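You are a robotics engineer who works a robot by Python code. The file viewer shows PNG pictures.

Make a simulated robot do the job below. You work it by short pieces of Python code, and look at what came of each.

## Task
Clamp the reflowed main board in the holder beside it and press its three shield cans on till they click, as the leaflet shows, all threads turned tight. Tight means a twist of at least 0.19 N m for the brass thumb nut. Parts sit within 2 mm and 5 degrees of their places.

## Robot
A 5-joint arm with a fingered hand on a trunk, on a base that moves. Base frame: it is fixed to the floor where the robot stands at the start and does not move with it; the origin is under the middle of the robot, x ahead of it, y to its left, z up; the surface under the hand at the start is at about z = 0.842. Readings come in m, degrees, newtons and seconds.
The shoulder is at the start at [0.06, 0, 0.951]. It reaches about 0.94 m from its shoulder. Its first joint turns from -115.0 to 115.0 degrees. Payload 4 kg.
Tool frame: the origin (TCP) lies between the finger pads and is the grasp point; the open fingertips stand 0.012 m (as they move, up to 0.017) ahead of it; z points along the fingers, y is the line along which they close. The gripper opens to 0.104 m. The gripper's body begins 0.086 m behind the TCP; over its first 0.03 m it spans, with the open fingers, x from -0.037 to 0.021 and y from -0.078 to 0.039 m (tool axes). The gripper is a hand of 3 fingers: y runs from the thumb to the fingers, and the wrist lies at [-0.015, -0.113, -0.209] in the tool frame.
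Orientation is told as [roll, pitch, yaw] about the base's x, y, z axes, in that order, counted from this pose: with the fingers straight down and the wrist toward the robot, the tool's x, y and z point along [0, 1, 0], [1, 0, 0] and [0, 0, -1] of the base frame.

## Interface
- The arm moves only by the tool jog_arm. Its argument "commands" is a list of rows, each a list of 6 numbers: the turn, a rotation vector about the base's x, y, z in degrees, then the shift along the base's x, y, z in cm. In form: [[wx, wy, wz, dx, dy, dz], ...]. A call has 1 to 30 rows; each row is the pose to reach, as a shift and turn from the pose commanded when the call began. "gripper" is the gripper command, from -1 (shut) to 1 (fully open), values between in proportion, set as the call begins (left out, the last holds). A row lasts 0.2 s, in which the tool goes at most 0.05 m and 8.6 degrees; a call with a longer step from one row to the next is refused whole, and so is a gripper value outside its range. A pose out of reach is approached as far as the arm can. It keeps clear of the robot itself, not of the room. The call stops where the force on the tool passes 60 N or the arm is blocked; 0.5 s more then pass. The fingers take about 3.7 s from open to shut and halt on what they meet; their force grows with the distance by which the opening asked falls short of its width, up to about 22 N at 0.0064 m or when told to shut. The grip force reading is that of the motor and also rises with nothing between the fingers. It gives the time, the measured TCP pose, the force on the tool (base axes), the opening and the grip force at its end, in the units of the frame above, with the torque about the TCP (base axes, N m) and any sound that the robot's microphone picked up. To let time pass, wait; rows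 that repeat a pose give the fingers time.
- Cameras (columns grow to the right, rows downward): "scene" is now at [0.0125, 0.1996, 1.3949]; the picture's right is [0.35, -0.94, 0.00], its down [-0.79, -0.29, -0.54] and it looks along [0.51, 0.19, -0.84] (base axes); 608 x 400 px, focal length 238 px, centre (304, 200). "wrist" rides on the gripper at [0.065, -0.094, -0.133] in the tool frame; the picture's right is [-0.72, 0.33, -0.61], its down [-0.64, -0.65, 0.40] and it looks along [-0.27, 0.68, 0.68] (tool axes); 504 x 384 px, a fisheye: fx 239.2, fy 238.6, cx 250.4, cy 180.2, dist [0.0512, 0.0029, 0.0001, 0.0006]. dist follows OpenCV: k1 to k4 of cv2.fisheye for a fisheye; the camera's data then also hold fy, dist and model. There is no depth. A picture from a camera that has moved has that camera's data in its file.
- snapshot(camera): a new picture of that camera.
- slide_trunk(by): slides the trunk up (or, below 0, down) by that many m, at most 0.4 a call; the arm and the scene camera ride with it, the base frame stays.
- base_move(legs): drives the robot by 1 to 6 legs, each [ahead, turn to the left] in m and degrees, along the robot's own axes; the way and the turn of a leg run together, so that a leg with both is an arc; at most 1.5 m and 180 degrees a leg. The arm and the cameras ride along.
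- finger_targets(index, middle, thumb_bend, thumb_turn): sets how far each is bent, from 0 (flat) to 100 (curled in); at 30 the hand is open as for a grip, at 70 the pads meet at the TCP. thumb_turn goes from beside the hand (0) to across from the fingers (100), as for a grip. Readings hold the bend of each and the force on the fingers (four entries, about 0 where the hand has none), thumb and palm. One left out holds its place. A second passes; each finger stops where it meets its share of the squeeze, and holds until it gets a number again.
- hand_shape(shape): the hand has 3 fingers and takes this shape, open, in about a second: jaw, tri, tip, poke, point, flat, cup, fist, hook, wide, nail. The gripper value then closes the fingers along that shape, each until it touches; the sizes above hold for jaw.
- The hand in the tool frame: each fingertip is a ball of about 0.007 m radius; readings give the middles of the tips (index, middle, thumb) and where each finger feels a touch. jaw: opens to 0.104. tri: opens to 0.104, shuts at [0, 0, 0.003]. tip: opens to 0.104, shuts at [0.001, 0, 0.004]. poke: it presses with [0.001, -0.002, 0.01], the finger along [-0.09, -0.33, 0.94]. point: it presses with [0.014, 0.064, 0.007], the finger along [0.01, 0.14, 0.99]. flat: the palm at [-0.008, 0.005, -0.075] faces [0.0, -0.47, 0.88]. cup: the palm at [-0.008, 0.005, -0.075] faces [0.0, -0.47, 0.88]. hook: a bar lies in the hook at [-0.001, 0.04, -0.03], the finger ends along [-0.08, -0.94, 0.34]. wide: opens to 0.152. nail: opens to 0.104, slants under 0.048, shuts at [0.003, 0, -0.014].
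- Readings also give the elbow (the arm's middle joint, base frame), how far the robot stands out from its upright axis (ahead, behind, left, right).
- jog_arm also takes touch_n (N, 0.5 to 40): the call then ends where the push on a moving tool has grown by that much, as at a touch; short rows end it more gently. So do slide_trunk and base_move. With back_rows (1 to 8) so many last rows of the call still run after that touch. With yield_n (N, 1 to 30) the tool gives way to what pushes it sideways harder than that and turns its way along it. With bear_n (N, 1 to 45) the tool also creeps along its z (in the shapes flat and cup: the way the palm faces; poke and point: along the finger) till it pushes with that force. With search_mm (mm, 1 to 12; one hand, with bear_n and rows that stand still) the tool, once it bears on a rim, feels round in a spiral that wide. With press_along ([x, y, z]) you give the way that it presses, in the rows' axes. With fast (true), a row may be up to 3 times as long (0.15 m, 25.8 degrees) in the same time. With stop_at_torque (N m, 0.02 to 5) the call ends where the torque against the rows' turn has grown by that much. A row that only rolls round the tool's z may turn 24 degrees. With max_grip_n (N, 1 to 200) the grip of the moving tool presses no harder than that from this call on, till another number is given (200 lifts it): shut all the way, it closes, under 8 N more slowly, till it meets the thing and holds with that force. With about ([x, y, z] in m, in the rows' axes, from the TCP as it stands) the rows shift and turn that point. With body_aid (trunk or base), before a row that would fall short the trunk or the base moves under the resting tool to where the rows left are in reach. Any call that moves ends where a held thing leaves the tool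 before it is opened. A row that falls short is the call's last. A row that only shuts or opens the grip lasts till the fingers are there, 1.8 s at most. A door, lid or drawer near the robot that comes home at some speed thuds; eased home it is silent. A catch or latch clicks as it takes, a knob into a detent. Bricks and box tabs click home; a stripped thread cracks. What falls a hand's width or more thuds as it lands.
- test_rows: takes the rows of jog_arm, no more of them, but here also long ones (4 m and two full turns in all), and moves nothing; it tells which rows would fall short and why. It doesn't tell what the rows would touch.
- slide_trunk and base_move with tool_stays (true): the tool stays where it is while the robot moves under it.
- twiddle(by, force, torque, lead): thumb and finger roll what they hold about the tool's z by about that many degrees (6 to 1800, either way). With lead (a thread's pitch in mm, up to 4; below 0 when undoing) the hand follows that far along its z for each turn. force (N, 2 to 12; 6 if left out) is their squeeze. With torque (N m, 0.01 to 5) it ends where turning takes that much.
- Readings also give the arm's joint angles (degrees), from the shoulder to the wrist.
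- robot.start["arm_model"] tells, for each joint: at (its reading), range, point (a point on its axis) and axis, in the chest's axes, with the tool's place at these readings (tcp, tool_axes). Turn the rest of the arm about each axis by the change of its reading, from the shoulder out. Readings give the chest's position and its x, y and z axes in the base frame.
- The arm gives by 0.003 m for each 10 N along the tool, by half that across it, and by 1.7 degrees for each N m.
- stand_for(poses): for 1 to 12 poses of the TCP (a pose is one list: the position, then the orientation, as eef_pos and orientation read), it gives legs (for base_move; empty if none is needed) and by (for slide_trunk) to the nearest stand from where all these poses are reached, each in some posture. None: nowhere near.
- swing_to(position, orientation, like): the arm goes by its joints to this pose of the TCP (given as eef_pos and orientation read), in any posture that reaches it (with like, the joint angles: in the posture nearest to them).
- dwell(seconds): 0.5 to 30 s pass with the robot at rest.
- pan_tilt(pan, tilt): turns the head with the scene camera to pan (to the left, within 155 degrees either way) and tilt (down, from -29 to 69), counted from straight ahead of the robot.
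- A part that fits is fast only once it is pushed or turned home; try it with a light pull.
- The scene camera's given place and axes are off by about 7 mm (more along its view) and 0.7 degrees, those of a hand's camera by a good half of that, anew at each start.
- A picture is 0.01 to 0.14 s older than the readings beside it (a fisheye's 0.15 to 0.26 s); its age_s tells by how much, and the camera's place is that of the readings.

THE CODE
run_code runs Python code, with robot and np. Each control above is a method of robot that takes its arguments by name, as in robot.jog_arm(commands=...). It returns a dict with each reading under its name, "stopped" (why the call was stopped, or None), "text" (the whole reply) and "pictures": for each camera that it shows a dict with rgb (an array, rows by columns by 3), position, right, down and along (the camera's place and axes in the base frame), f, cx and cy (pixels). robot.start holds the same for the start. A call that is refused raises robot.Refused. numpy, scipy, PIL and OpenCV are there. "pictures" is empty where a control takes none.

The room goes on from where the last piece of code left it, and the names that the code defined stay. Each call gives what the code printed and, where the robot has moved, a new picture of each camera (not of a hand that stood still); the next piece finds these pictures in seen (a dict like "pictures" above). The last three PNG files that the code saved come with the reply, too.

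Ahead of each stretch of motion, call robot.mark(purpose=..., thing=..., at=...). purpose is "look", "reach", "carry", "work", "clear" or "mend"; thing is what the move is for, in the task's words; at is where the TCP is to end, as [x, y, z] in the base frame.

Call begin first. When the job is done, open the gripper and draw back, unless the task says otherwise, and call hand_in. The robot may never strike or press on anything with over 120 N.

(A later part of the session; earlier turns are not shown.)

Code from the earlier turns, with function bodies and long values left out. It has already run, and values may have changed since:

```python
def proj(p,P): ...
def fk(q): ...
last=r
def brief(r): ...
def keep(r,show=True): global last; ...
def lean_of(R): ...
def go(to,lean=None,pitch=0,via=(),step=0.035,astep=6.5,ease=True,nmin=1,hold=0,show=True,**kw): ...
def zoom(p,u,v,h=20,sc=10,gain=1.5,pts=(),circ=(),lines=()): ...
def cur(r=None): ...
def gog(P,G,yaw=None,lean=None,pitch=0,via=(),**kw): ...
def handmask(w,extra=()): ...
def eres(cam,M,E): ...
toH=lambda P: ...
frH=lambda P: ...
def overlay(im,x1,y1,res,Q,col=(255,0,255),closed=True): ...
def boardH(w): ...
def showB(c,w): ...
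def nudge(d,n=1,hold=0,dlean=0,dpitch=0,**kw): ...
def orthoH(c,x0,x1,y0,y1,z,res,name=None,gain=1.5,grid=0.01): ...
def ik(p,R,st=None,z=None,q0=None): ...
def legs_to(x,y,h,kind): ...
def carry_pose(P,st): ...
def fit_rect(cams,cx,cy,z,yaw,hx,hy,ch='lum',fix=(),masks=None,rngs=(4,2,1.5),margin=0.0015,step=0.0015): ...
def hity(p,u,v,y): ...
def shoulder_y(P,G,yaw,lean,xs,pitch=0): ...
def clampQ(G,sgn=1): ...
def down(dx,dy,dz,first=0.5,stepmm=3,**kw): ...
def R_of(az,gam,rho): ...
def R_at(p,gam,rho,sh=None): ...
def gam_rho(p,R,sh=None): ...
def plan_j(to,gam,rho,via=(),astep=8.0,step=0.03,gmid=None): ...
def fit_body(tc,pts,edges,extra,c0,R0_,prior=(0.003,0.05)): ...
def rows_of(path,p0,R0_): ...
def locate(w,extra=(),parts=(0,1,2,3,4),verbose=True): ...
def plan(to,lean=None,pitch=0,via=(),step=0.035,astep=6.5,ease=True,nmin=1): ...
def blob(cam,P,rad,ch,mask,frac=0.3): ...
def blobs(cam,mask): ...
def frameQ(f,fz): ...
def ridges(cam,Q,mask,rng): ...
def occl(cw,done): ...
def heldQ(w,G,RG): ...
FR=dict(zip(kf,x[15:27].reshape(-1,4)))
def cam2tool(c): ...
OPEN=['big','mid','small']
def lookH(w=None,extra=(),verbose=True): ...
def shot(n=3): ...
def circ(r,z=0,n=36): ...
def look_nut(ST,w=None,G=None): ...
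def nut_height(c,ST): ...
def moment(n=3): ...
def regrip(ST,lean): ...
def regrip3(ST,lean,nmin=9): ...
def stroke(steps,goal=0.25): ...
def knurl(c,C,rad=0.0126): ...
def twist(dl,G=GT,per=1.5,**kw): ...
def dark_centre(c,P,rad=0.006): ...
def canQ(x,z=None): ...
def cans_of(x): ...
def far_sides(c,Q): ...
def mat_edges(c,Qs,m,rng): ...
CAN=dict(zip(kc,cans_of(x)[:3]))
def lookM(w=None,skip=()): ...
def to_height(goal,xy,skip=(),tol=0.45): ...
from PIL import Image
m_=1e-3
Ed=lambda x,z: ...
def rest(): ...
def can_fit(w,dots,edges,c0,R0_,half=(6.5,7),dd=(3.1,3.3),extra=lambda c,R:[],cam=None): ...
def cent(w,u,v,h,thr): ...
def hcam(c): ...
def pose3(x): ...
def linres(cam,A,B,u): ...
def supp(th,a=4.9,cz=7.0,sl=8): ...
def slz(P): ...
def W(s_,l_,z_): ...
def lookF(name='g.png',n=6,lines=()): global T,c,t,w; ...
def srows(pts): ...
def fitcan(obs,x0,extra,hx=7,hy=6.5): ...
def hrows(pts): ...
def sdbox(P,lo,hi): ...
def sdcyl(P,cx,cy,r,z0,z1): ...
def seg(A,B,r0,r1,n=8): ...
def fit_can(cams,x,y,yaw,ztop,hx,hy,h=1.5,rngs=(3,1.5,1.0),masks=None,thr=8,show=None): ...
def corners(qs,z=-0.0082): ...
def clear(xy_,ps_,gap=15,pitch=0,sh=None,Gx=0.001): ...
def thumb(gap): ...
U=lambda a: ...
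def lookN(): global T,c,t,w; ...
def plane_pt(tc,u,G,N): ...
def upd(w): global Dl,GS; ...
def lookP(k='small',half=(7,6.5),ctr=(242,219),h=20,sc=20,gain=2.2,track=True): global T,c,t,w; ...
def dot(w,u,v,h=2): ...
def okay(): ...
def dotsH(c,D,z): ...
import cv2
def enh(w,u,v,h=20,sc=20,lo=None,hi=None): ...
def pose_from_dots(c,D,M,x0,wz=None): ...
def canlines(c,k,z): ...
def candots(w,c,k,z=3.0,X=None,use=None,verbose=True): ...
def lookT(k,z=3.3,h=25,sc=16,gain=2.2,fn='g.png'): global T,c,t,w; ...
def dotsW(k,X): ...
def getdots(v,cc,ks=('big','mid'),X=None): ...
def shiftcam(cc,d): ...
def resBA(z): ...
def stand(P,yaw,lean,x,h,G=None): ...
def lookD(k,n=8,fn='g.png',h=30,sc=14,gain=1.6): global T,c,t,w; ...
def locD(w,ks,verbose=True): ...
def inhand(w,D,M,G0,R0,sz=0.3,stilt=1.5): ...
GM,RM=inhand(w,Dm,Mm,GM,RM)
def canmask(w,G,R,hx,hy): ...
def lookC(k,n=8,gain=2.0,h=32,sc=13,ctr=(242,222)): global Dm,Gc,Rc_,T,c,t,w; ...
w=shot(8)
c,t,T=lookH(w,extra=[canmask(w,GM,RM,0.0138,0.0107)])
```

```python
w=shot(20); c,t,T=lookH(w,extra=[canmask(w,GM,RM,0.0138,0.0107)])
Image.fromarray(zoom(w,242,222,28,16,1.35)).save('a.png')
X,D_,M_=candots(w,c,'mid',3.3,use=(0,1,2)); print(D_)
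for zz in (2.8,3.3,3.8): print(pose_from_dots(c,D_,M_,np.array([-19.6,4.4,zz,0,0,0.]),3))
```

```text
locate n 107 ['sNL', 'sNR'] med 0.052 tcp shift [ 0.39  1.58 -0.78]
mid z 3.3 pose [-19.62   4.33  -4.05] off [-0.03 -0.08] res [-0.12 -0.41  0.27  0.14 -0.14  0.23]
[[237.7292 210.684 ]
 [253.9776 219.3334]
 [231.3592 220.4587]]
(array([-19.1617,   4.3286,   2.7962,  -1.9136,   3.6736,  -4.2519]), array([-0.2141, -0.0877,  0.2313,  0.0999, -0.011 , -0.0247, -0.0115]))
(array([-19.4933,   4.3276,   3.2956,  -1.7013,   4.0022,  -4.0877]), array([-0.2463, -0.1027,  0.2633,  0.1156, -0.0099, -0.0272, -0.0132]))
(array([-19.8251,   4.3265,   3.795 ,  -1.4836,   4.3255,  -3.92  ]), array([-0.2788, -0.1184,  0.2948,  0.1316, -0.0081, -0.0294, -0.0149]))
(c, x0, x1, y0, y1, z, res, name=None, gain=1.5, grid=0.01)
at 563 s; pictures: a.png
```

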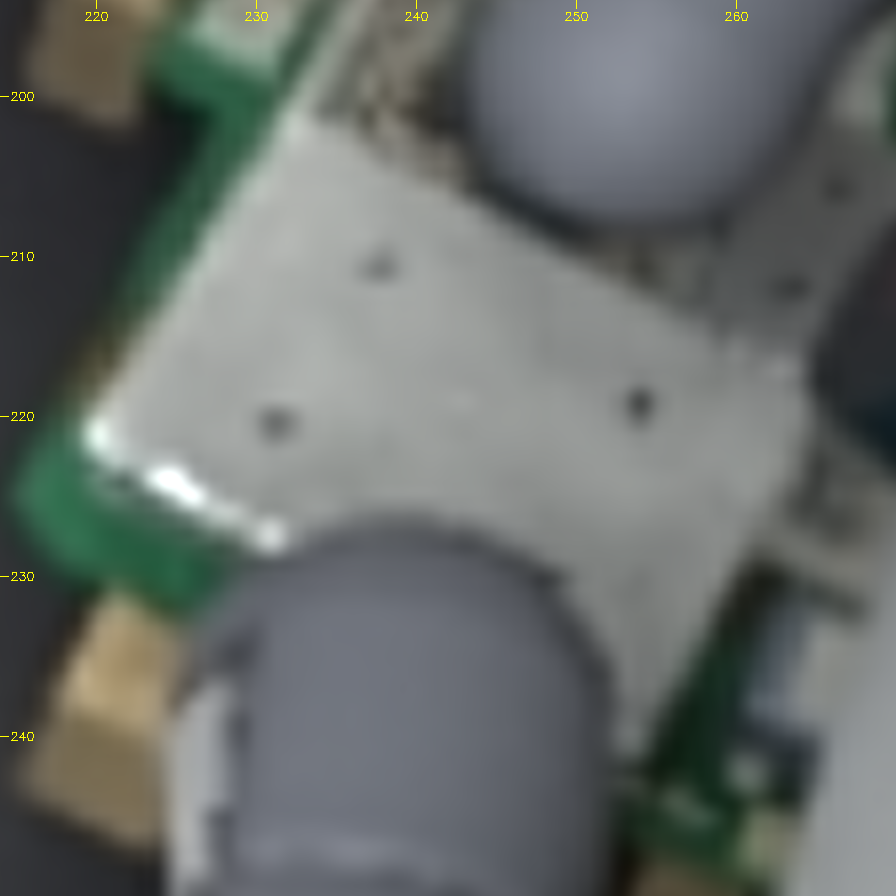

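```python
robot.mark(purpose='mend',thing='middle shield can (square it on its frame)',at=[0.4556,0.3868,0.861])
keep(robot.jog_arm(commands=[[0]*6]*4,gripper=-0.73,max_grip_n=2))
def lookF(k,use=(0,1,2),gain=1.5,X=None,zs=(3.3,)):
    global w,c,t,T,D_,M_
    w=shot(10); c,t,T=lookH(w,extra=[canmask(w,GM,RM,CAN[k][4]+0.001,CAN[k][5]+0.001)])
    print('G at',(toH(t+T@GM)*1e3).round(2),np.round(lean_of(T),2))
    X,D_,M_=candots(w,c,k,3.3,use=use,X=X); print(D_.round(2).tolist())
    for zz in zs: print('6dof',pose_from_dots(c,D_,M_,np.r_[FR[k][:2]*1e3,zz,0,0,0.],3)[0].round(2))
    for q in last.get('touch') or []:
        if q: print('  touch H',toH(t+T@q)*1e3)
    u=np.ravel(proj(c,frH(np.r_[FR[k][:2],0.003]))).round().astype(int); hh=28 if k!='big' else 40
    Image.fromarray(zoom(w,*u,hh,int(440/hh),gain,lines=[canlines(c,k,3.3)])).save('g.png'); return X
X=lookF('mid',X=np.array([-19.6,4.33,-2.]))
```

```text
time_s 564.5 | stopped None | eef_pos [0.4554, 0.3868, 0.8611] | orientation [23.1, -0.2, 1.5] | force [0.0, -0.1, 0.5] | moment [0.02, -0.02, -0.02] | finger_gap 0.0148 | grasp_force 0.0 | bend [73.0, 94.0, 50.0, 100.0] | finger forces [1.2, 0.0, 0.0, 0.0, 0.7, 0.0] | fingertips [[0.0028, 0.0146, -0.0143], [-0.0091, -0.0044, -0.0498], [0.0019, -0.0154, -0.0155]] | joint angles [-102.0, 4.8, 0.0, 125.4, 0.0, 6.9, 35.3] | robot x, y, heading [0.0134, 0.1675, -73.0] | chest position [0.0098, 0.1692, 0.912]
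   EXTRA {'mean force': [0.27, -0.13, 0.1], 'touch': [[0.0006, 0.0106, -0.0071], None, [-0.0006, -0.01, -0.0062]], "joints allow a turn about the tool's z of": [0.0, 0.0]}
   locate n 108 ['sNL', 'sNR'] med 0.051 tcp shift [ 0.35  1.51 -0.99]
G at [-19.95   4.05   3.4 ] [ 1.42 -0.3  23.31]
mid z 3.3 pose [-19.97   4.57  -6.16] off [-0.38  0.16] res [ 0.21 -0.14  0.15 -0.11 -0.34  0.22]
[[237.08, 210.83], [253.5, 220.5], [230.76, 220.62]]
6dof [-19.89   4.52   3.3    1.39   4.    -4.91]
  touch H [-9.8529  4.3759  2.032 ]
  touch H [-30.4413   3.5162   0.6219]
at 565 s; pictures: scene, wrist, g.png
```

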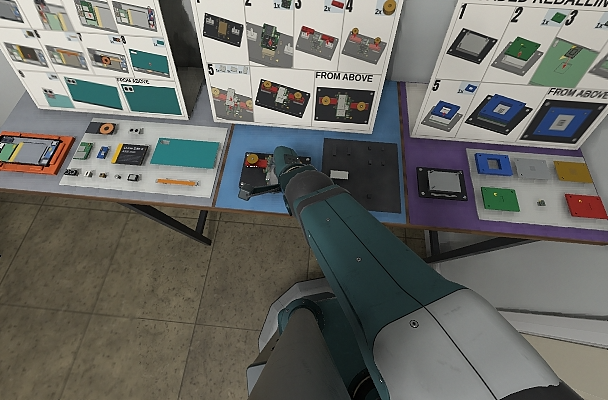

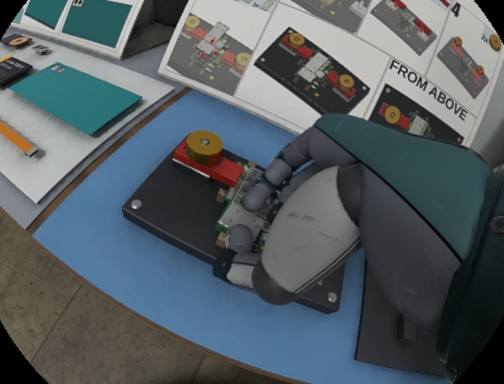

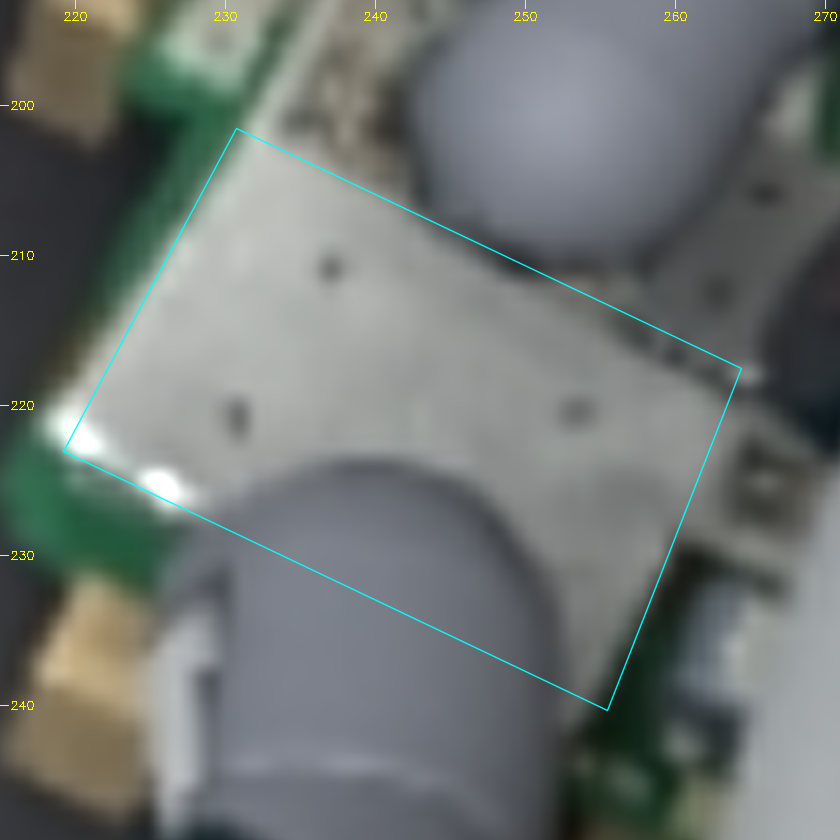

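```python
err=t-cur()[0]
G_=T.T@(frH(np.array([-19.9,4.55,3.3])*m_)-t)
Pt=frH(np.array([-19.6,4.45,3.6])*m_)-err
gog(Pt,G_,yaw=6.6,pitch=-0.2,nmin=3,hold=3)
X=lookF('mid',X=np.array([-19.6,4.4,-1.]))
```

```text
time_s 566.2 | stopped None | eef_pos [0.4559, 0.386, 0.8599] | orientation [18.2, 0.2, 6.5] | force [0.5, 0.4, 0.3] | moment [-0.01, 0.0, 0.0] | finger_gap 0.0142 | grasp_force 0.0 | bend [73.0, 93.0, 50.0, 100.0] | finger forces [2.7, 0.1, 0.1, 0.1, 2.5, 0.0] | fingertips [[0.0028, 0.0146, -0.0143], [-0.0087, -0.0031, -0.0482], [0.0011, -0.0152, -0.0144]] | joint angles [-102.2, 5.6, 0.0, 122.9, 0.0, 11.0, 28.7] | robot x, y, heading [0.0134, 0.1675, -73.0] | chest position [0.0098, 0.1692, 0.912]
   EXTRA {'mean force': [0.2, 0.12, 0.35], 'touch': [[-0.0011, 0.0097, -0.0075], None, [-0.0018, -0.0094, -0.0077]], "joints allow a turn about the tool's z of": [0.0, 0.0]}
   G at [0.4556 0.3841 0.8684] yaw,pitch,lean [ 6.57  0.17 18.17]
   locate n 106 ['sNL', 'sNR'] med 0.048 tcp shift [ 0.38  1.01 -0.72]
G at [-19.83   3.86   3.19] [ 6.54  0.1  18.32]
mid z 3.3 pose [-19.78   4.09   0.12] off [-0.2  -0.31] res [-0.04 -0.36  0.33  0.09 -0.26  0.24]
[[237.87, 210.64], [253.54, 220.43], [231.48, 220.36]]
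6dof [-19.67   4.07   3.3   -0.13   4.25   0.65]
  touch H [-10.5237   3.1469   1.5879]
  touch H [-29.4689   0.6128   1.5918]
at 566 s; pictures: scene, wrist, g.png
```

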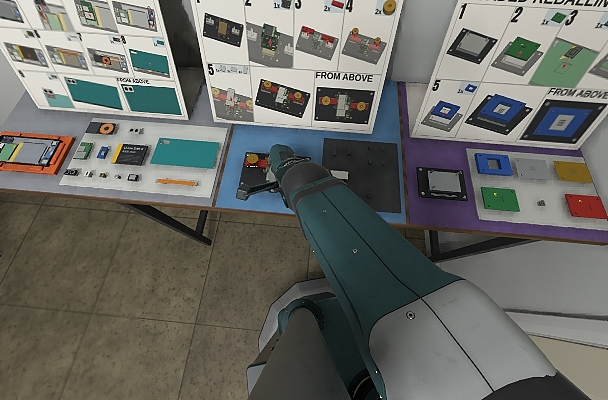

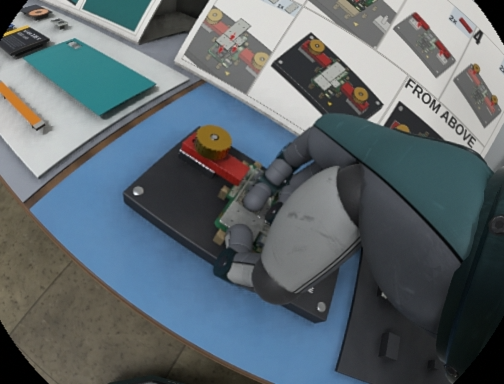

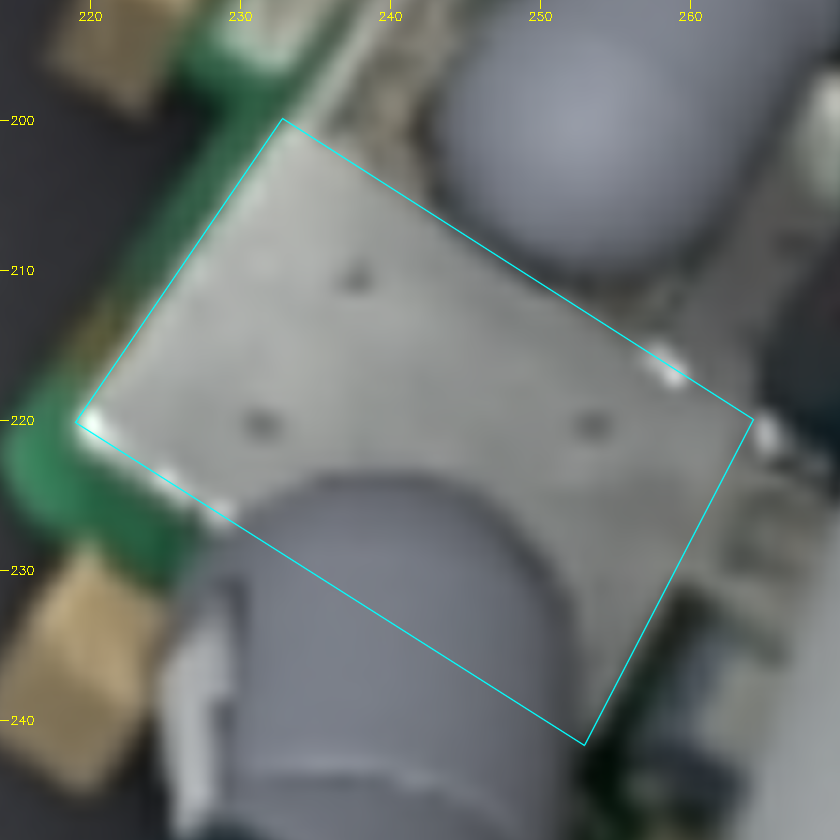

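```python
robot.mark(purpose='clear',thing='middle shield can',at=[0.4559,0.386,0.889])
keep(robot.jog_arm(commands=[[0]*6]*3,gripper=-0.62))
X=lookF('mid',X=np.array([-19.6,4.4,0.]))
```

```text
time_s 567.2 | stopped None | eef_pos [0.4561, 0.3861, 0.8597] | orientation [18.1, 0.2, 6.5] | force [-0.1, 0.1, 0.5] | moment [0.0, -0.04, -0.02] | finger_gap 0.0197 | grasp_force 0.0 | bend [72.0, 93.0, 50.0, 100.0] | finger forces [0.1, 0.0, 0.0, 0.1, 0.0, 0.0] | fingertips [[0.0035, 0.0169, -0.0137], [-0.0087, -0.0041, -0.0465], [0.0025, -0.0179, -0.0149]] | joint angles [-102.2, 5.6, 0.0, 122.9, 0.0, 11.0, 28.7] | robot x, y, heading [0.0134, 0.1675, -73.0] | chest position [0.0098, 0.1692, 0.912]
   EXTRA {'mean force': [0.06, -0.13, -0.11], "joints allow a turn about the tool's z of": [0.0, 0.0]}
   locate n 107 ['sNL', 'sNR'] med 0.048 tcp shift [ 0.51  0.93 -0.52]
G at [-19.62   3.85   3.28] [ 6.54  0.09 18.3 ]
mid z 3.3 pose [-19.66   4.29  -0.94] off [-0.07 -0.12] res [-0.25 -0.25  0.38  0.16 -0.11  0.06]
[[237.91, 210.45], [253.16, 220.53], [230.92, 220.3]]
6dof [-19.63   4.27   3.29   0.8    1.4   -0.45]
at 567 s; pictures: scene, wrist, g.png
```

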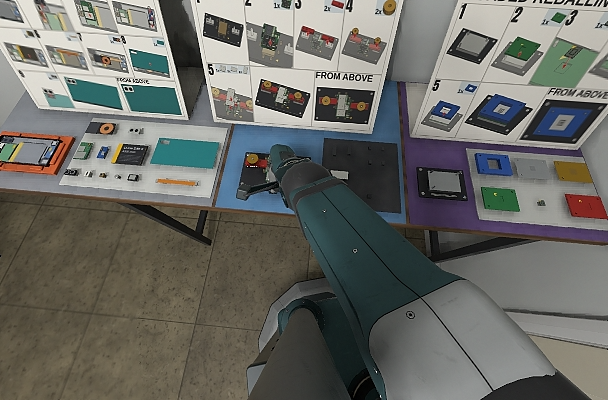

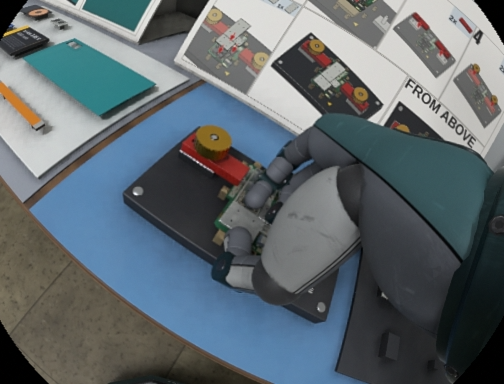

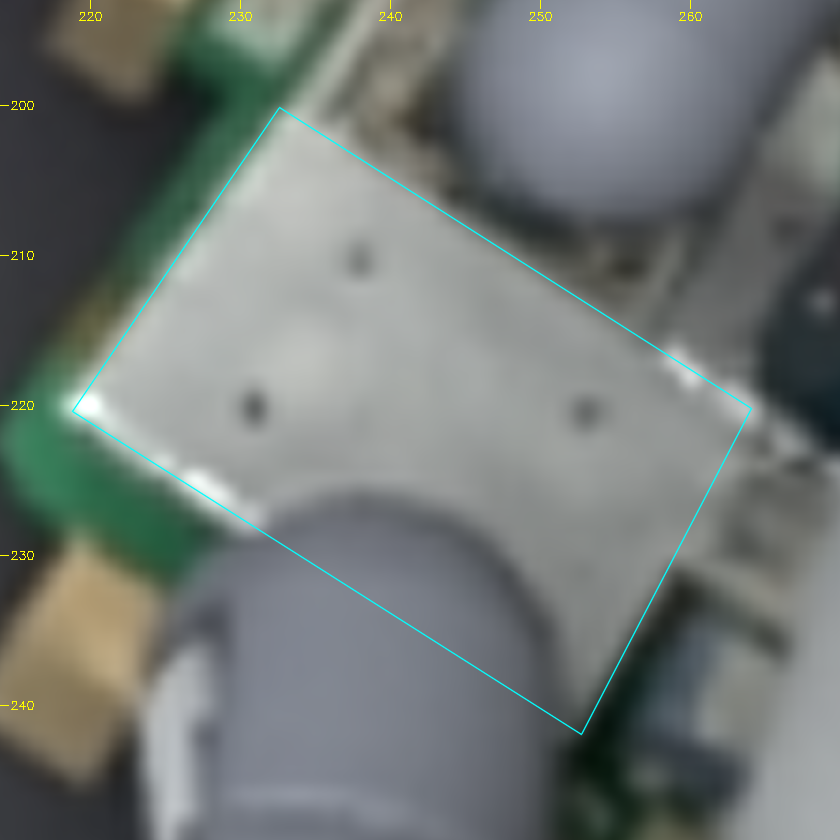

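```python
p,R=cur()
go([p[0]-0.001,p[1]-0.002,0.890],lean=8,pitch=1.0,via=[[p[0],p[1],0.88]],nmin=5,hold=0)
OPEN.remove('mid')
robot.mark(purpose='work',thing='middle shield can (press it on)',at=[0.4555,0.384,0.877])
keep(robot.hand_shape(shape='poke'))
w=shot(8); c,t,T=lookH(w); candots(w,c,'mid',3.3)
u=proj(c,frH(np.r_[FR['mid'][:2],0.003]))
Image.fromarray(zoom(w,*np.ravel(u).round().astype(int),28,15,1.5,lines=[canlines(c,'mid',3.3)])).save('g.png')
```

```text
time_s 568.6 | stopped None | eef_pos [0.4525, 0.3831, 0.8906] | orientation [8.0, 1.0, 19.0] | force [0.2, -0.2, 0.3] | moment [0.03, 0.02, 0.01] | finger_gap 0.0198 | grasp_force 0.0 | bend [72.0, 93.0, 50.0, 100.0] | finger forces [0.0, 0.1, 0.0, 0.1, 0.0, 0.0] | fingertips [[0.0035, 0.0169, -0.0137], [-0.0087, -0.0041, -0.0465], [0.0025, -0.0179, -0.0149]] | joint angles [-102.9, 4.5, 0.0, 116.4, 0.0, 22.4, 13.5] | robot x, y, heading [0.0134, 0.1675, -73.0] | chest position [0.0098, 0.1692, 0.912]
   EXTRA {"joints allow a turn about the tool's z of": [0.0, 0.0]}
time_s 570.2 | stopped None | eef_pos [0.4526, 0.3833, 0.8905] | orientation [8.1, 1.0, 19.0] | force [-0.1, -1.6, -0.1] | moment [0.03, -0.05, 0.01] | finger_gap 0.0 | grasp_force 0.1 | bend [62.0, 91.0, 0.0, 5.0] | finger forces [0.1, 0.0, 0.1, 0.1, 0.1, 0.0] | fingertips [[-0.0007, 0.012, 0.0061], [-0.0087, -0.0035, -0.044], [0.0366, 0.0403, -0.0307]] | joint angles [-102.9, 4.5, 0.0, 116.4, 0.0, 22.4, 13.6] | robot x, y, heading [0.0134, 0.1675, -73.0] | chest position [0.0098, 0.1692, 0.912]
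   locate n 77 ['sNL', 'sNR'] med 0.051 tcp shift [ 0.77  1.29 -0.54]
mid z 3.3 pose [-19.62   4.41  -2.69] off [-0.03  0.  ] res [ 0.03 -0.56  0.3   0.16 -0.31  0.03  0.02  0.33]
at 570 s; pictures: scene, wrist, g.png
```

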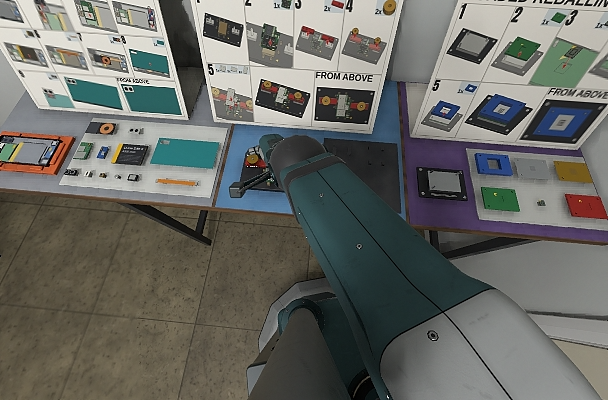

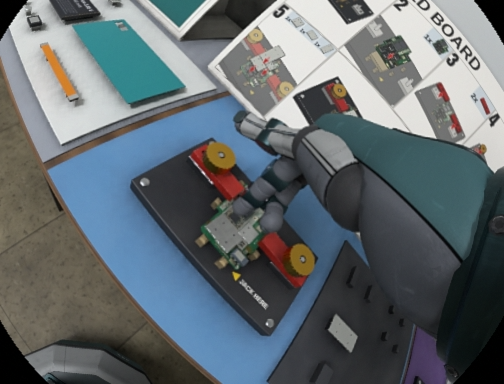

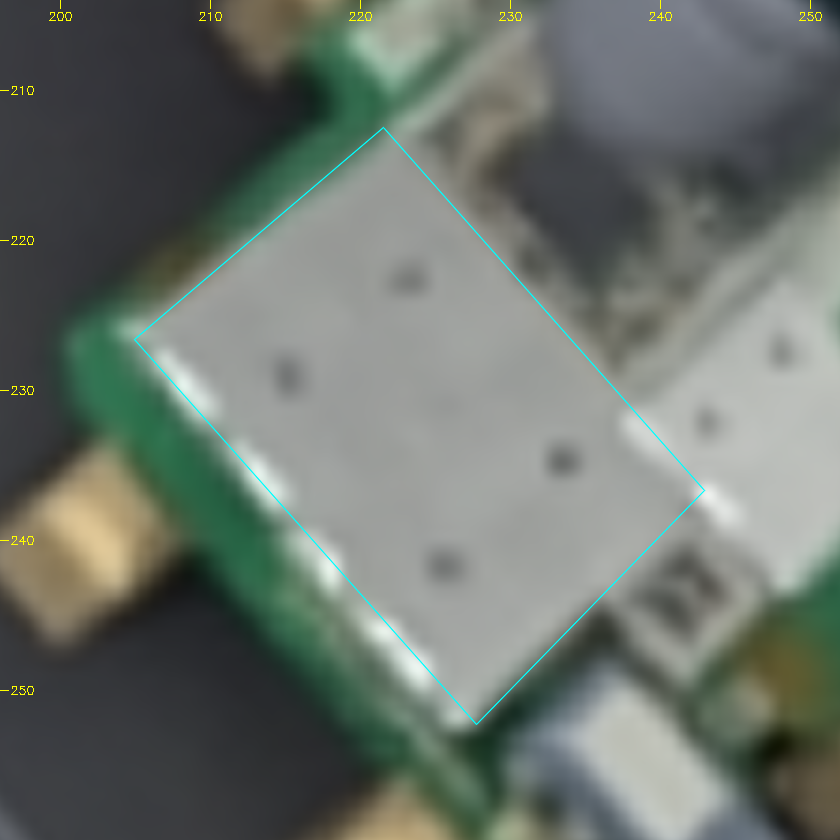

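```python
err=t-cur()[0]; wpre,cpre=w,c
GP=np.array([0.0017,0.0015,0.0033])
Pt=frH(np.array([-19.6,4.4,3.4+6+5])*m_)
gog(Pt-err,GP,lean=8,pitch=1.0,nmin=4,hold=3)
lookT('mid',h=28,sc=15,gain=1.6)
```

```text
time_s 572.1 | stopped None | eef_pos [0.4565, 0.3825, 0.8823] | orientation [8.0, 1.1, 19.0] | force [-0.2, 0.5, 0.1] | moment [-0.02, -0.01, -0.02] | finger_gap 0.0 | grasp_force 0.1 | bend [62.0, 93.0, 0.0, 6.0] | finger forces [0.0, 0.0, 0.1, 0.0, 0.1, 0.0] | fingertips [[-0.0006, 0.0133, 0.005], [-0.0083, -0.0041, -0.0459], [0.0366, 0.0403, -0.0307]] | joint angles [-102.6, 5.4, 0.0, 116.7, 0.0, 21.2, 13.4] | robot x, y, heading [0.0134, 0.1675, -73.0] | chest position [0.0098, 0.1692, 0.912]
   EXTRA {'mean force': [0.23, -0.34, -0.18], "joints allow a turn about the tool's z of": [0.0, 0.0]}
   G at [0.4568 0.3842 0.8796] yaw,pitch,lean [18.91  1.05  7.99]
   locate n 77 ['sNL', 'sNR'] med 0.048 tcp shift [ 0.39  1.48 -0.73]
tip H [-6.826   6.5865 12.0085]
at 572 s; pictures: scene, wrist, g.png
```

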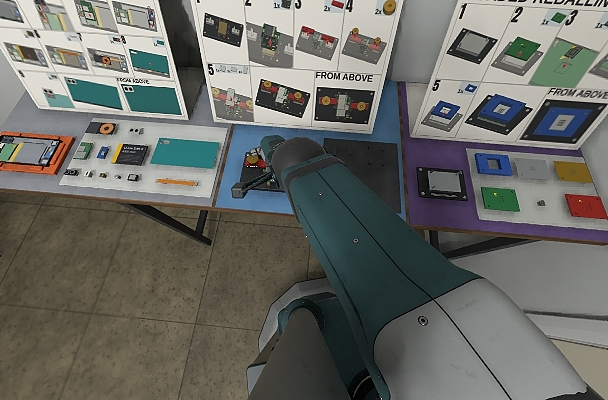

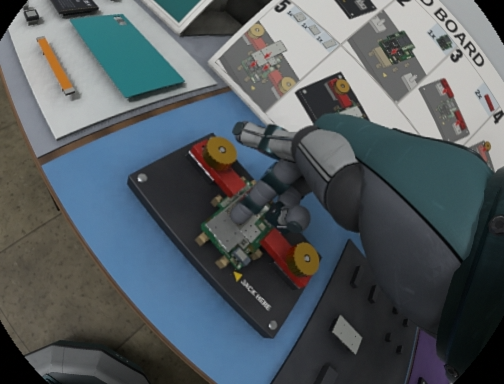

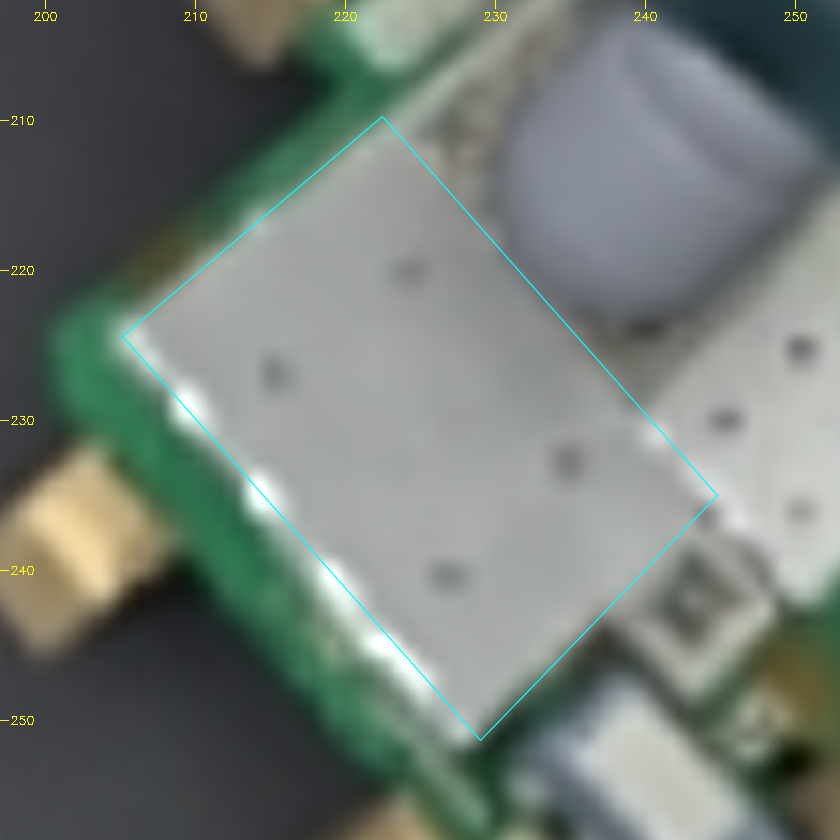

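```python
candots(w,c,'mid',3.3); wpre,cpre=w,c
err=t-cur()[0]
GP=np.array([-0.0006,0.0142,0.0055])
Pt=frH(np.array([-19.6,4.4,3.4+6-1.0])*m_)-err
p,R=cur()
gog(Pt,GP,lean=8,pitch=1.0,via=[p+R@GP+[-0.004,0,0.005],Pt+[0,0,0.008],Pt+[0,0,0.006],Pt+[0,0,0.003]],nmin=9,hold=1,touch_n=1.5)
rest(); brief(last); lookT('mid',h=28,sc=15,gain=1.6)
```

```text
mid z 3.3 pose [-19.73   4.53  -2.13] off [-0.15  0.12] res [-0.24 -0.5   0.3   0.31 -0.02  0.03 -0.02  0.14]
time_s 574.5 | stopped stopped in row 10: the force on the tool changed by as much as was asked; the commanded pose now lies on the row's line, as far along as the tool got | eef_pos [0.4435, 0.3787, 0.8823] | orientation [8.0, 1.0, 19.4] | force [0.4, 0.1, 0.3] | moment [-0.02, -0.01, 0.02] | finger_gap 0.0 | grasp_force 0.2 | bend [64.0, 93.0, 0.0, 6.0] | finger forces [0.6, 0.0, 0.1, 0.0, 0.0, 0.0] | fingertips [[-0.0001, 0.01, 0.0054], [-0.0083, -0.0041, -0.0459], [0.0366, 0.0403, -0.0307]] | joint angles [-103.1, 3.5, 0.0, 119.3, 0.0, 20.4, 13.4] | robot x, y, heading [0.0134, 0.1675, -73.0] | chest position [0.0098, 0.1692, 0.912]
   EXTRA {'touch': [[0.0003, 0.0142, 0.0134], None, None], "joints allow a turn about the tool's z of": [0.0, 0.0], 'stopped in row 10': "the force on the tool changed by as much as was asked; the commanded pose now lies on the row's line, as far along as the tool got"}
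   G at [0.456  0.3835 0.875 ] yaw,pitch,lean [19.35  0.97  7.99]
time_s 575.2 | stopped None | eef_pos [0.4434, 0.3787, 0.8826] | orientation [8.0, 1.0, 19.4] | force [1.1, -0.5, 0.5] | moment [0.02, 0.0, 0.01] | finger_gap 0.0 | grasp_force 0.1 | bend [60.0, 93.0, 0.0, 6.0] | finger forces [0.9, 0.0, 0.0, 0.0, 0.0, 0.1] | fingertips [[0.0, 0.0136, 0.0064], [-0.0083, -0.0041, -0.0459], [0.0366, 0.0403, -0.0307]] | joint angles [-103.1, 3.5, 0.0, 119.2, 0.0, 20.4, 13.4] | robot x, y, heading [0.0134, 0.1675, -73.0] | chest position [0.0098, 0.1692, 0.912]
   EXTRA {'mean force': [0.05, 0.1, 0.21], 'touch': [[0.0003, 0.0168, 0.0123], None, None]}
   locate n 58 ['sNL'] med 0.045 tcp shift [ 0.17  1.64 -0.69]
tip H [-20.1514   5.0701   9.5128]
  touch H [-17.5504   7.1096   3.6634]
at 575 s; pictures: scene, wrist, g.png
```

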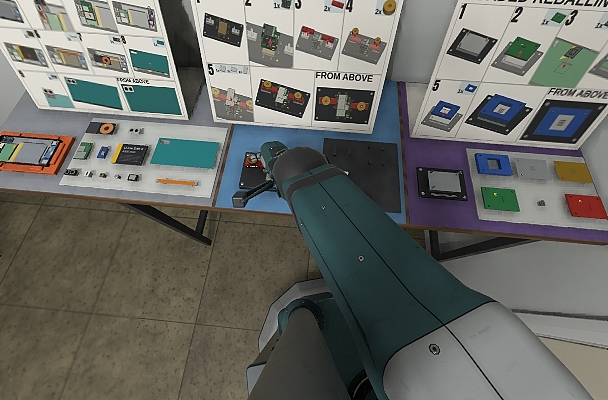

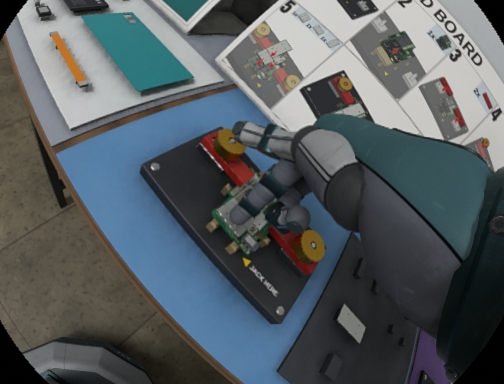

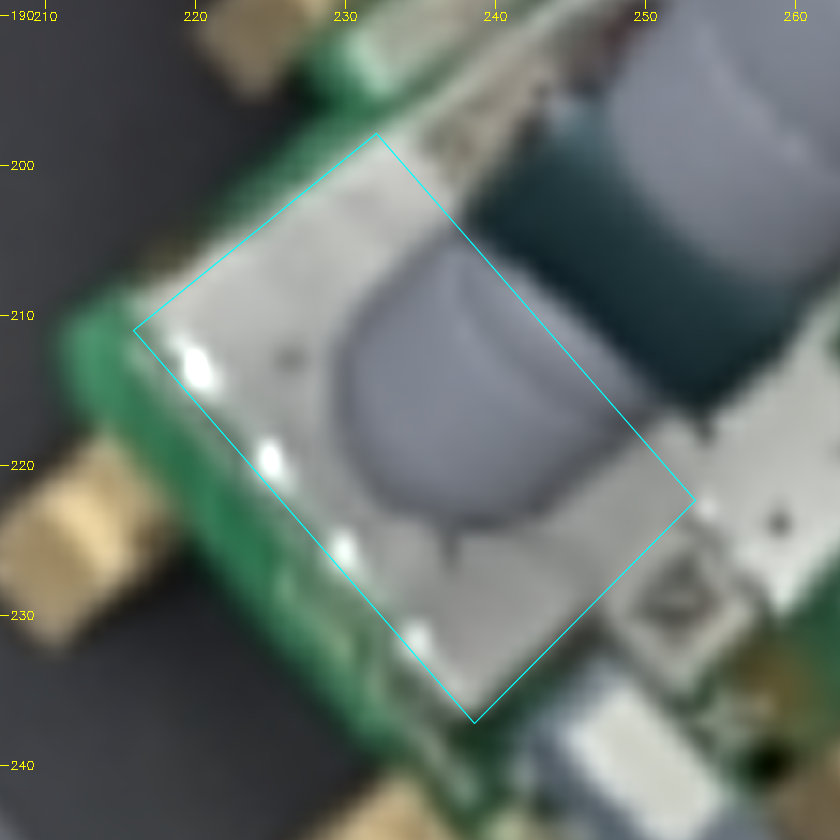

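```python
handmask0=handmask
def handmask_side(w,extra=()):
    m=np.zeros((384,504),np.uint8)
    cv2.fillPoly(m,[np.array([[230,122],[245,116],[300,124],[325,110],[420,130],[504,140],[504,384],[470,384],[430,325],[380,275],[355,238],[325,228],[312,230],[290,238],[262,215],[243,228],[226,220],[228,203],[270,165],[268,158],[235,142]],np.int32)],1)
    for Q in extra: cv2.fillConvexPoly(m,cv2.convexHull(np.round(Q).astype(np.int32)),1); cv2.polylines(m,[cv2.convexHull(np.round(Q).astype(np.int32))],True,1,6)
    yy,xx=np.mgrid[:384,:504]; m[(np.hypot(xx-250,yy-185)>278)|(xx<3)|(yy<3)|(xx>500)|(yy>380)]=1
    return m
def handmask(w,extra=()):
    return handmask_side(w,extra) if w['r']['bend'][3]<20 else handmask0(w,extra)
cpre,_,_=lookH(wpre); candots(wpre,cpre,'mid',3.3); candots(wpre,cpre,'mid',3.3,use=(2,3)); candots(wpre,cpre,'small',2.4)
lookT('mid',h=28,sc=15,gain=1.6); candots(w,c,'mid',3.3,use=(2,3),X=np.array([-19,4.8,-2])); candots(w,c,'small',2.4,use=(1,3))
```

```text
locate n 110 ['sNL', 'sNR', 'tri'] med 0.047 tcp shift [ 0.34  1.32 -0.61]
mid z 3.3 pose [-19.7    4.38  -2.13] off [-0.11 -0.02] res [-0.24 -0.48  0.3   0.31 -0.01  0.03 -0.02  0.12]
mid z 3.3 pose [-19.64   4.44  -1.86] off [-0.06  0.03] res [-0.02 -0.03  0.02  0.02]
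small z 2.4 pose [-2.49 -9.41 -1.93] off [0.12 0.06] res [-0.02 -0.3   0.31  0.07 -0.34 -0.07  0.07  0.29]
   locate n 106 ['sNL', 'sNR', 'tri'] med 0.049 tcp shift [ 0.14  1.61 -0.74]
tip H [-20.1721   5.0468   9.4659]
  touch H [-17.5692   7.0902   3.6188]
mid z 3.3 pose [-18.15   5.37   3.2 ] off [1.43 0.96] res [-0.37 -0.38  0.39  0.36]
small z 2.4 pose [-1.2 -9.4 -0.5] off [1.4  0.06] res [-0.97  0.83  0.93 -0.8 ]
at 575 s; pictures: g.png
```

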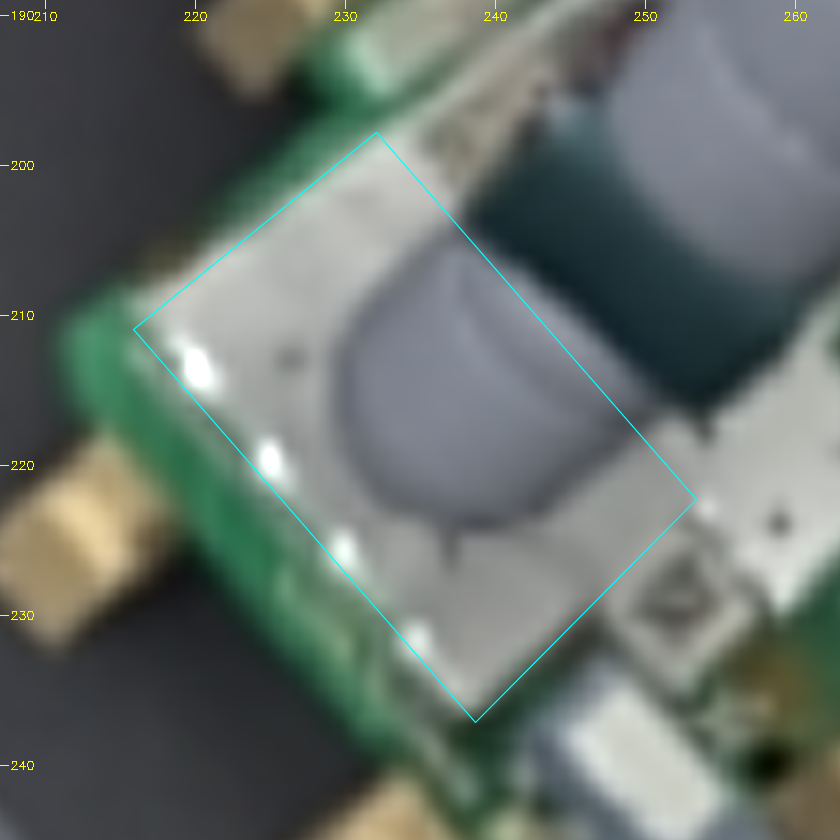

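```python
for cc,ww,D in((cpre,wpre,[(215.2,227),(226.8,240.5)]),(c,w,[(226.3,213),(237,225.7)])):
    D=[dot(ww,*q) for q in D]; print(D,dotsH(cc,D,3.3))
print(dotsH(c,[dot(w,259,224)],2.4),dotsH(cpre,[dot(wpre,250.3,236)],2.4))
A=orthoH(cpre,-0.036,0.002,-0.016,0.024,0.0033,0.00008,gain=1.6,grid=0.005); B=orthoH(c,-0.036,0.002,-0.016,0.024,0.0033,0.00008,gain=1.6,grid=0.005)
Image.fromarray(np.hstack([np.asarray(A),np.asarray(B)]).astype(np.uint8)).save('a.png')
```

```text
[array([215.343 , 226.8008]), array([226.6491, 240.4079])] [array([-24.2901,  10.9489,   3.3   ]), array([-24.7043,  -1.7562,   3.3   ])]
[array([226.4073, 212.8642]), array([237.3173, 224.4459])] [array([-23.3272,  11.0705,   3.3   ]), array([-22.6954,  -0.8722,   3.3   ])]
[array([ -5.9785, -12.5161,   2.4   ])] [array([ -5.9526, -12.3369,   2.4   ])]
at 575 s; pictures: a.png
```

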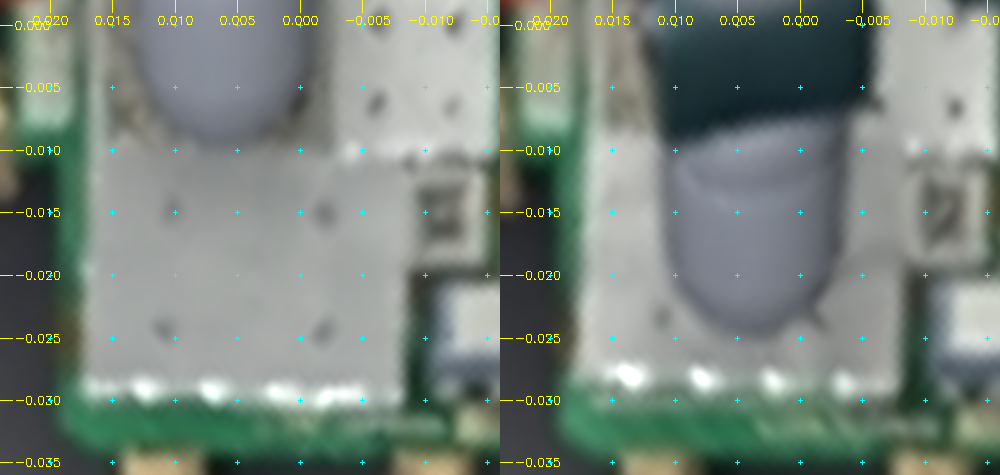

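```python
robot.mark(purpose='mend',thing='middle shield can (slide it back 1 mm)',at=[0.4425,0.3784,0.882])
keep(robot.jog_arm(commands=[[0,0,0,-0.04,-0.015,0]]+[[0,0,0,-0.08,-0.03,0]]*4,bear_n=1.5,press_along=[0,0,-1]))
def lookO():
    global w,c,t,T
    w=shot(8); c,t,T=lookH(w)
    print('tip H',toH(t+T@np.array(last['fingertips'][0]))*1e3)
    for q in last.get('touch') or []:
        if q: print('  touch H',toH(t+T@q)*1e3)
    u=np.ravel(proj(c,frH(np.array([-24.3,10.9,3.3])*m_))); print('dot',dotsH(c,[dot(w,*u)],3.3),'nominal',(-19.59-4.855,4.41+6.38))
    B=orthoH(c,-0.036,0.002,-0.016,0.024,0.0033,0.00008,gain=1.6,grid=0.005)
    Image.fromarray(np.hstack([np.asarray(A),np.asarray(B)]).astype(np.uint8)).save('a.png')
lookO()
```

```text
time_s 576.7 | stopped None | eef_pos [0.4431, 0.3795, 0.8804] | orientation [8.0, 1.0, 19.4] | force [0.8, 0.4, -0.6] | moment [0.0, 0.03, -0.03] | finger_gap 0.0 | grasp_force 0.0 | bend [68.0, 93.0, 0.0, 6.0] | finger forces [0.1, 0.0, 0.1, 0.0, 0.0, 0.0] | fingertips [[0.0015, 0.0069, 0.0045], [-0.0083, -0.0041, -0.0459], [0.0366, 0.0403, -0.0307]] | joint angles [-103.2, 3.5, 0.0, 119.4, 0.0, 20.3, 13.4] | robot x, y, heading [0.0134, 0.1675, -73.0] | chest position [0.0098, 0.1692, 0.912]
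   EXTRA {'mean force': [-0.36, -0.32, 1.79], "joints allow a turn about the tool's z of": [0.0, 0.0]}
   locate n 107 ['sNL', 'sNR', 'tri'] med 0.049 tcp shift [0.52 1.41 0.34]
tip H [-27.3706   4.2409  11.2892]
dot [array([-23.7808,   9.6485,   3.3   ])] nominal (-24.445, 10.79)
at 577 s; pictures: scene, wrist, a.png
```

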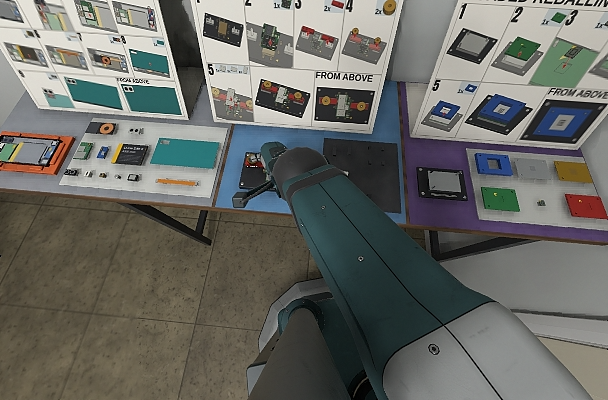

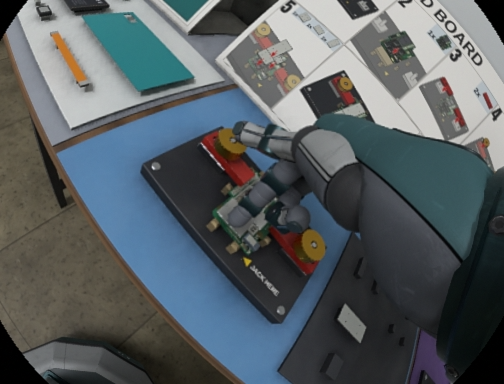

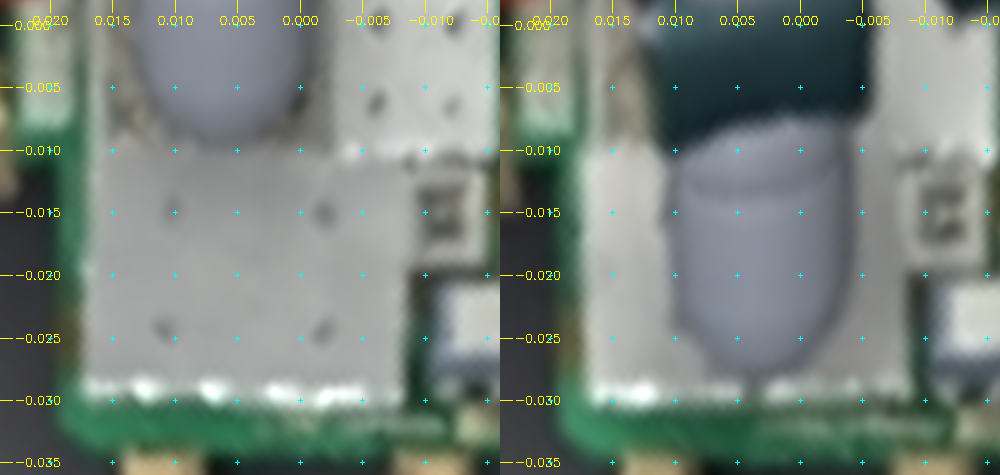

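```python
robot.mark(purpose='mend',thing='middle shield can (reset the pressing finger)',at=[0.4431,0.3795,0.8885])
keep(robot.jog_arm(commands=[[0,0,0,0,0,0.8]]*2,max_grip_n=200))
keep(robot.hand_shape(shape='poke')); print(last['text'])
```

```text
time_s 577.6 | stopped None | eef_pos [0.4424, 0.3792, 0.8891] | orientation [8.0, 1.0, 19.4] | force [-1.0, 0.2, -0.6] | moment [0.02, 0.02, -0.01] | finger_gap 0.0 | grasp_force 0.0 | bend [62.0, 93.0, 0.0, 6.0] | finger forces [0.1, 0.0, 0.0, 0.0, 0.0, 0.0] | fingertips [[0.0, 0.0131, 0.0061], [-0.0083, -0.0041, -0.0459], [0.0366, 0.0403, -0.0307]] | joint angles [-103.1, 2.8, 0.0, 118.7, 0.0, 21.6, 13.4] | robot x, y, heading [0.0134, 0.1675, -73.0] | chest position [0.0098, 0.1692, 0.912]
   EXTRA {"joints allow a turn about the tool's z of": [0.0, 0.0]}
time_s 578.5 | stopped None | eef_pos [0.4425, 0.3793, 0.889] | orientation [8.0, 1.0, 19.4] | force [0.6, 0.4, -1.0] | moment [-0.01, -0.02, -0.05] | finger_gap 0.0 | grasp_force 0.1 | bend [61.0, 93.0, 0.0, 6.0] | finger forces [0.0, 0.0, 0.0, 0.2, 0.1, 0.0] | fingertips [[0.0, 0.0131, 0.0061], [-0.0083, -0.0041, -0.0459], [0.0366, 0.0403, -0.0307]] | joint angles [-103.1, 2.8, 0.0, 118.7, 0.0, 21.6, 13.4] | robot x, y, heading [0.0134, 0.1675, -73.0] | chest position [0.0098, 0.1692, 0.912]
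time_s: 578.5
eef_pos: [0.4425, 0.3793, 0.889]
orientation: [8.0, 1.0, 19.4]
force: [0.6, 0.4, -1.0]
moment: [-0.01, -0.02, -0.05]
finger_gap: 0.0
grasp_force: 0.1
shape: poke
bend: [61.0, 93.0, 0.0, 6.0]
finger forces: [0.0, 0.0, 0.0, 0.2, 0.1, 0.0]
fingertips: [[0.0, 0.0131, 0.0061], [-0.0083, -0.0041, -0.0459], [0.0366, 0.0403, -0.0307]]
joint angles: [-103.1, 2.8, 0.0, 118.7, 0.0, 21.6, 13.4]
elbow: [0.0748, 0.1397, 1.2501]
trunk travel left (down, up): [-0.425, 0.565]
robot x, y, heading: [0.0134, 0.1675, -73.0]
stands out: [0.286, 0.286, 0.527, 0.326]
chest position: [0.0098, 0.1692, 0.912]
chest axes: [[0.2913, -0.9566, 0.0], [0.9566, 0.2913, -0.0002], [0.0002, 0.0001, 1.0]]
head pan, tilt: [79.9, 68.8]
at 578 s; pictures: scene, wrist
```

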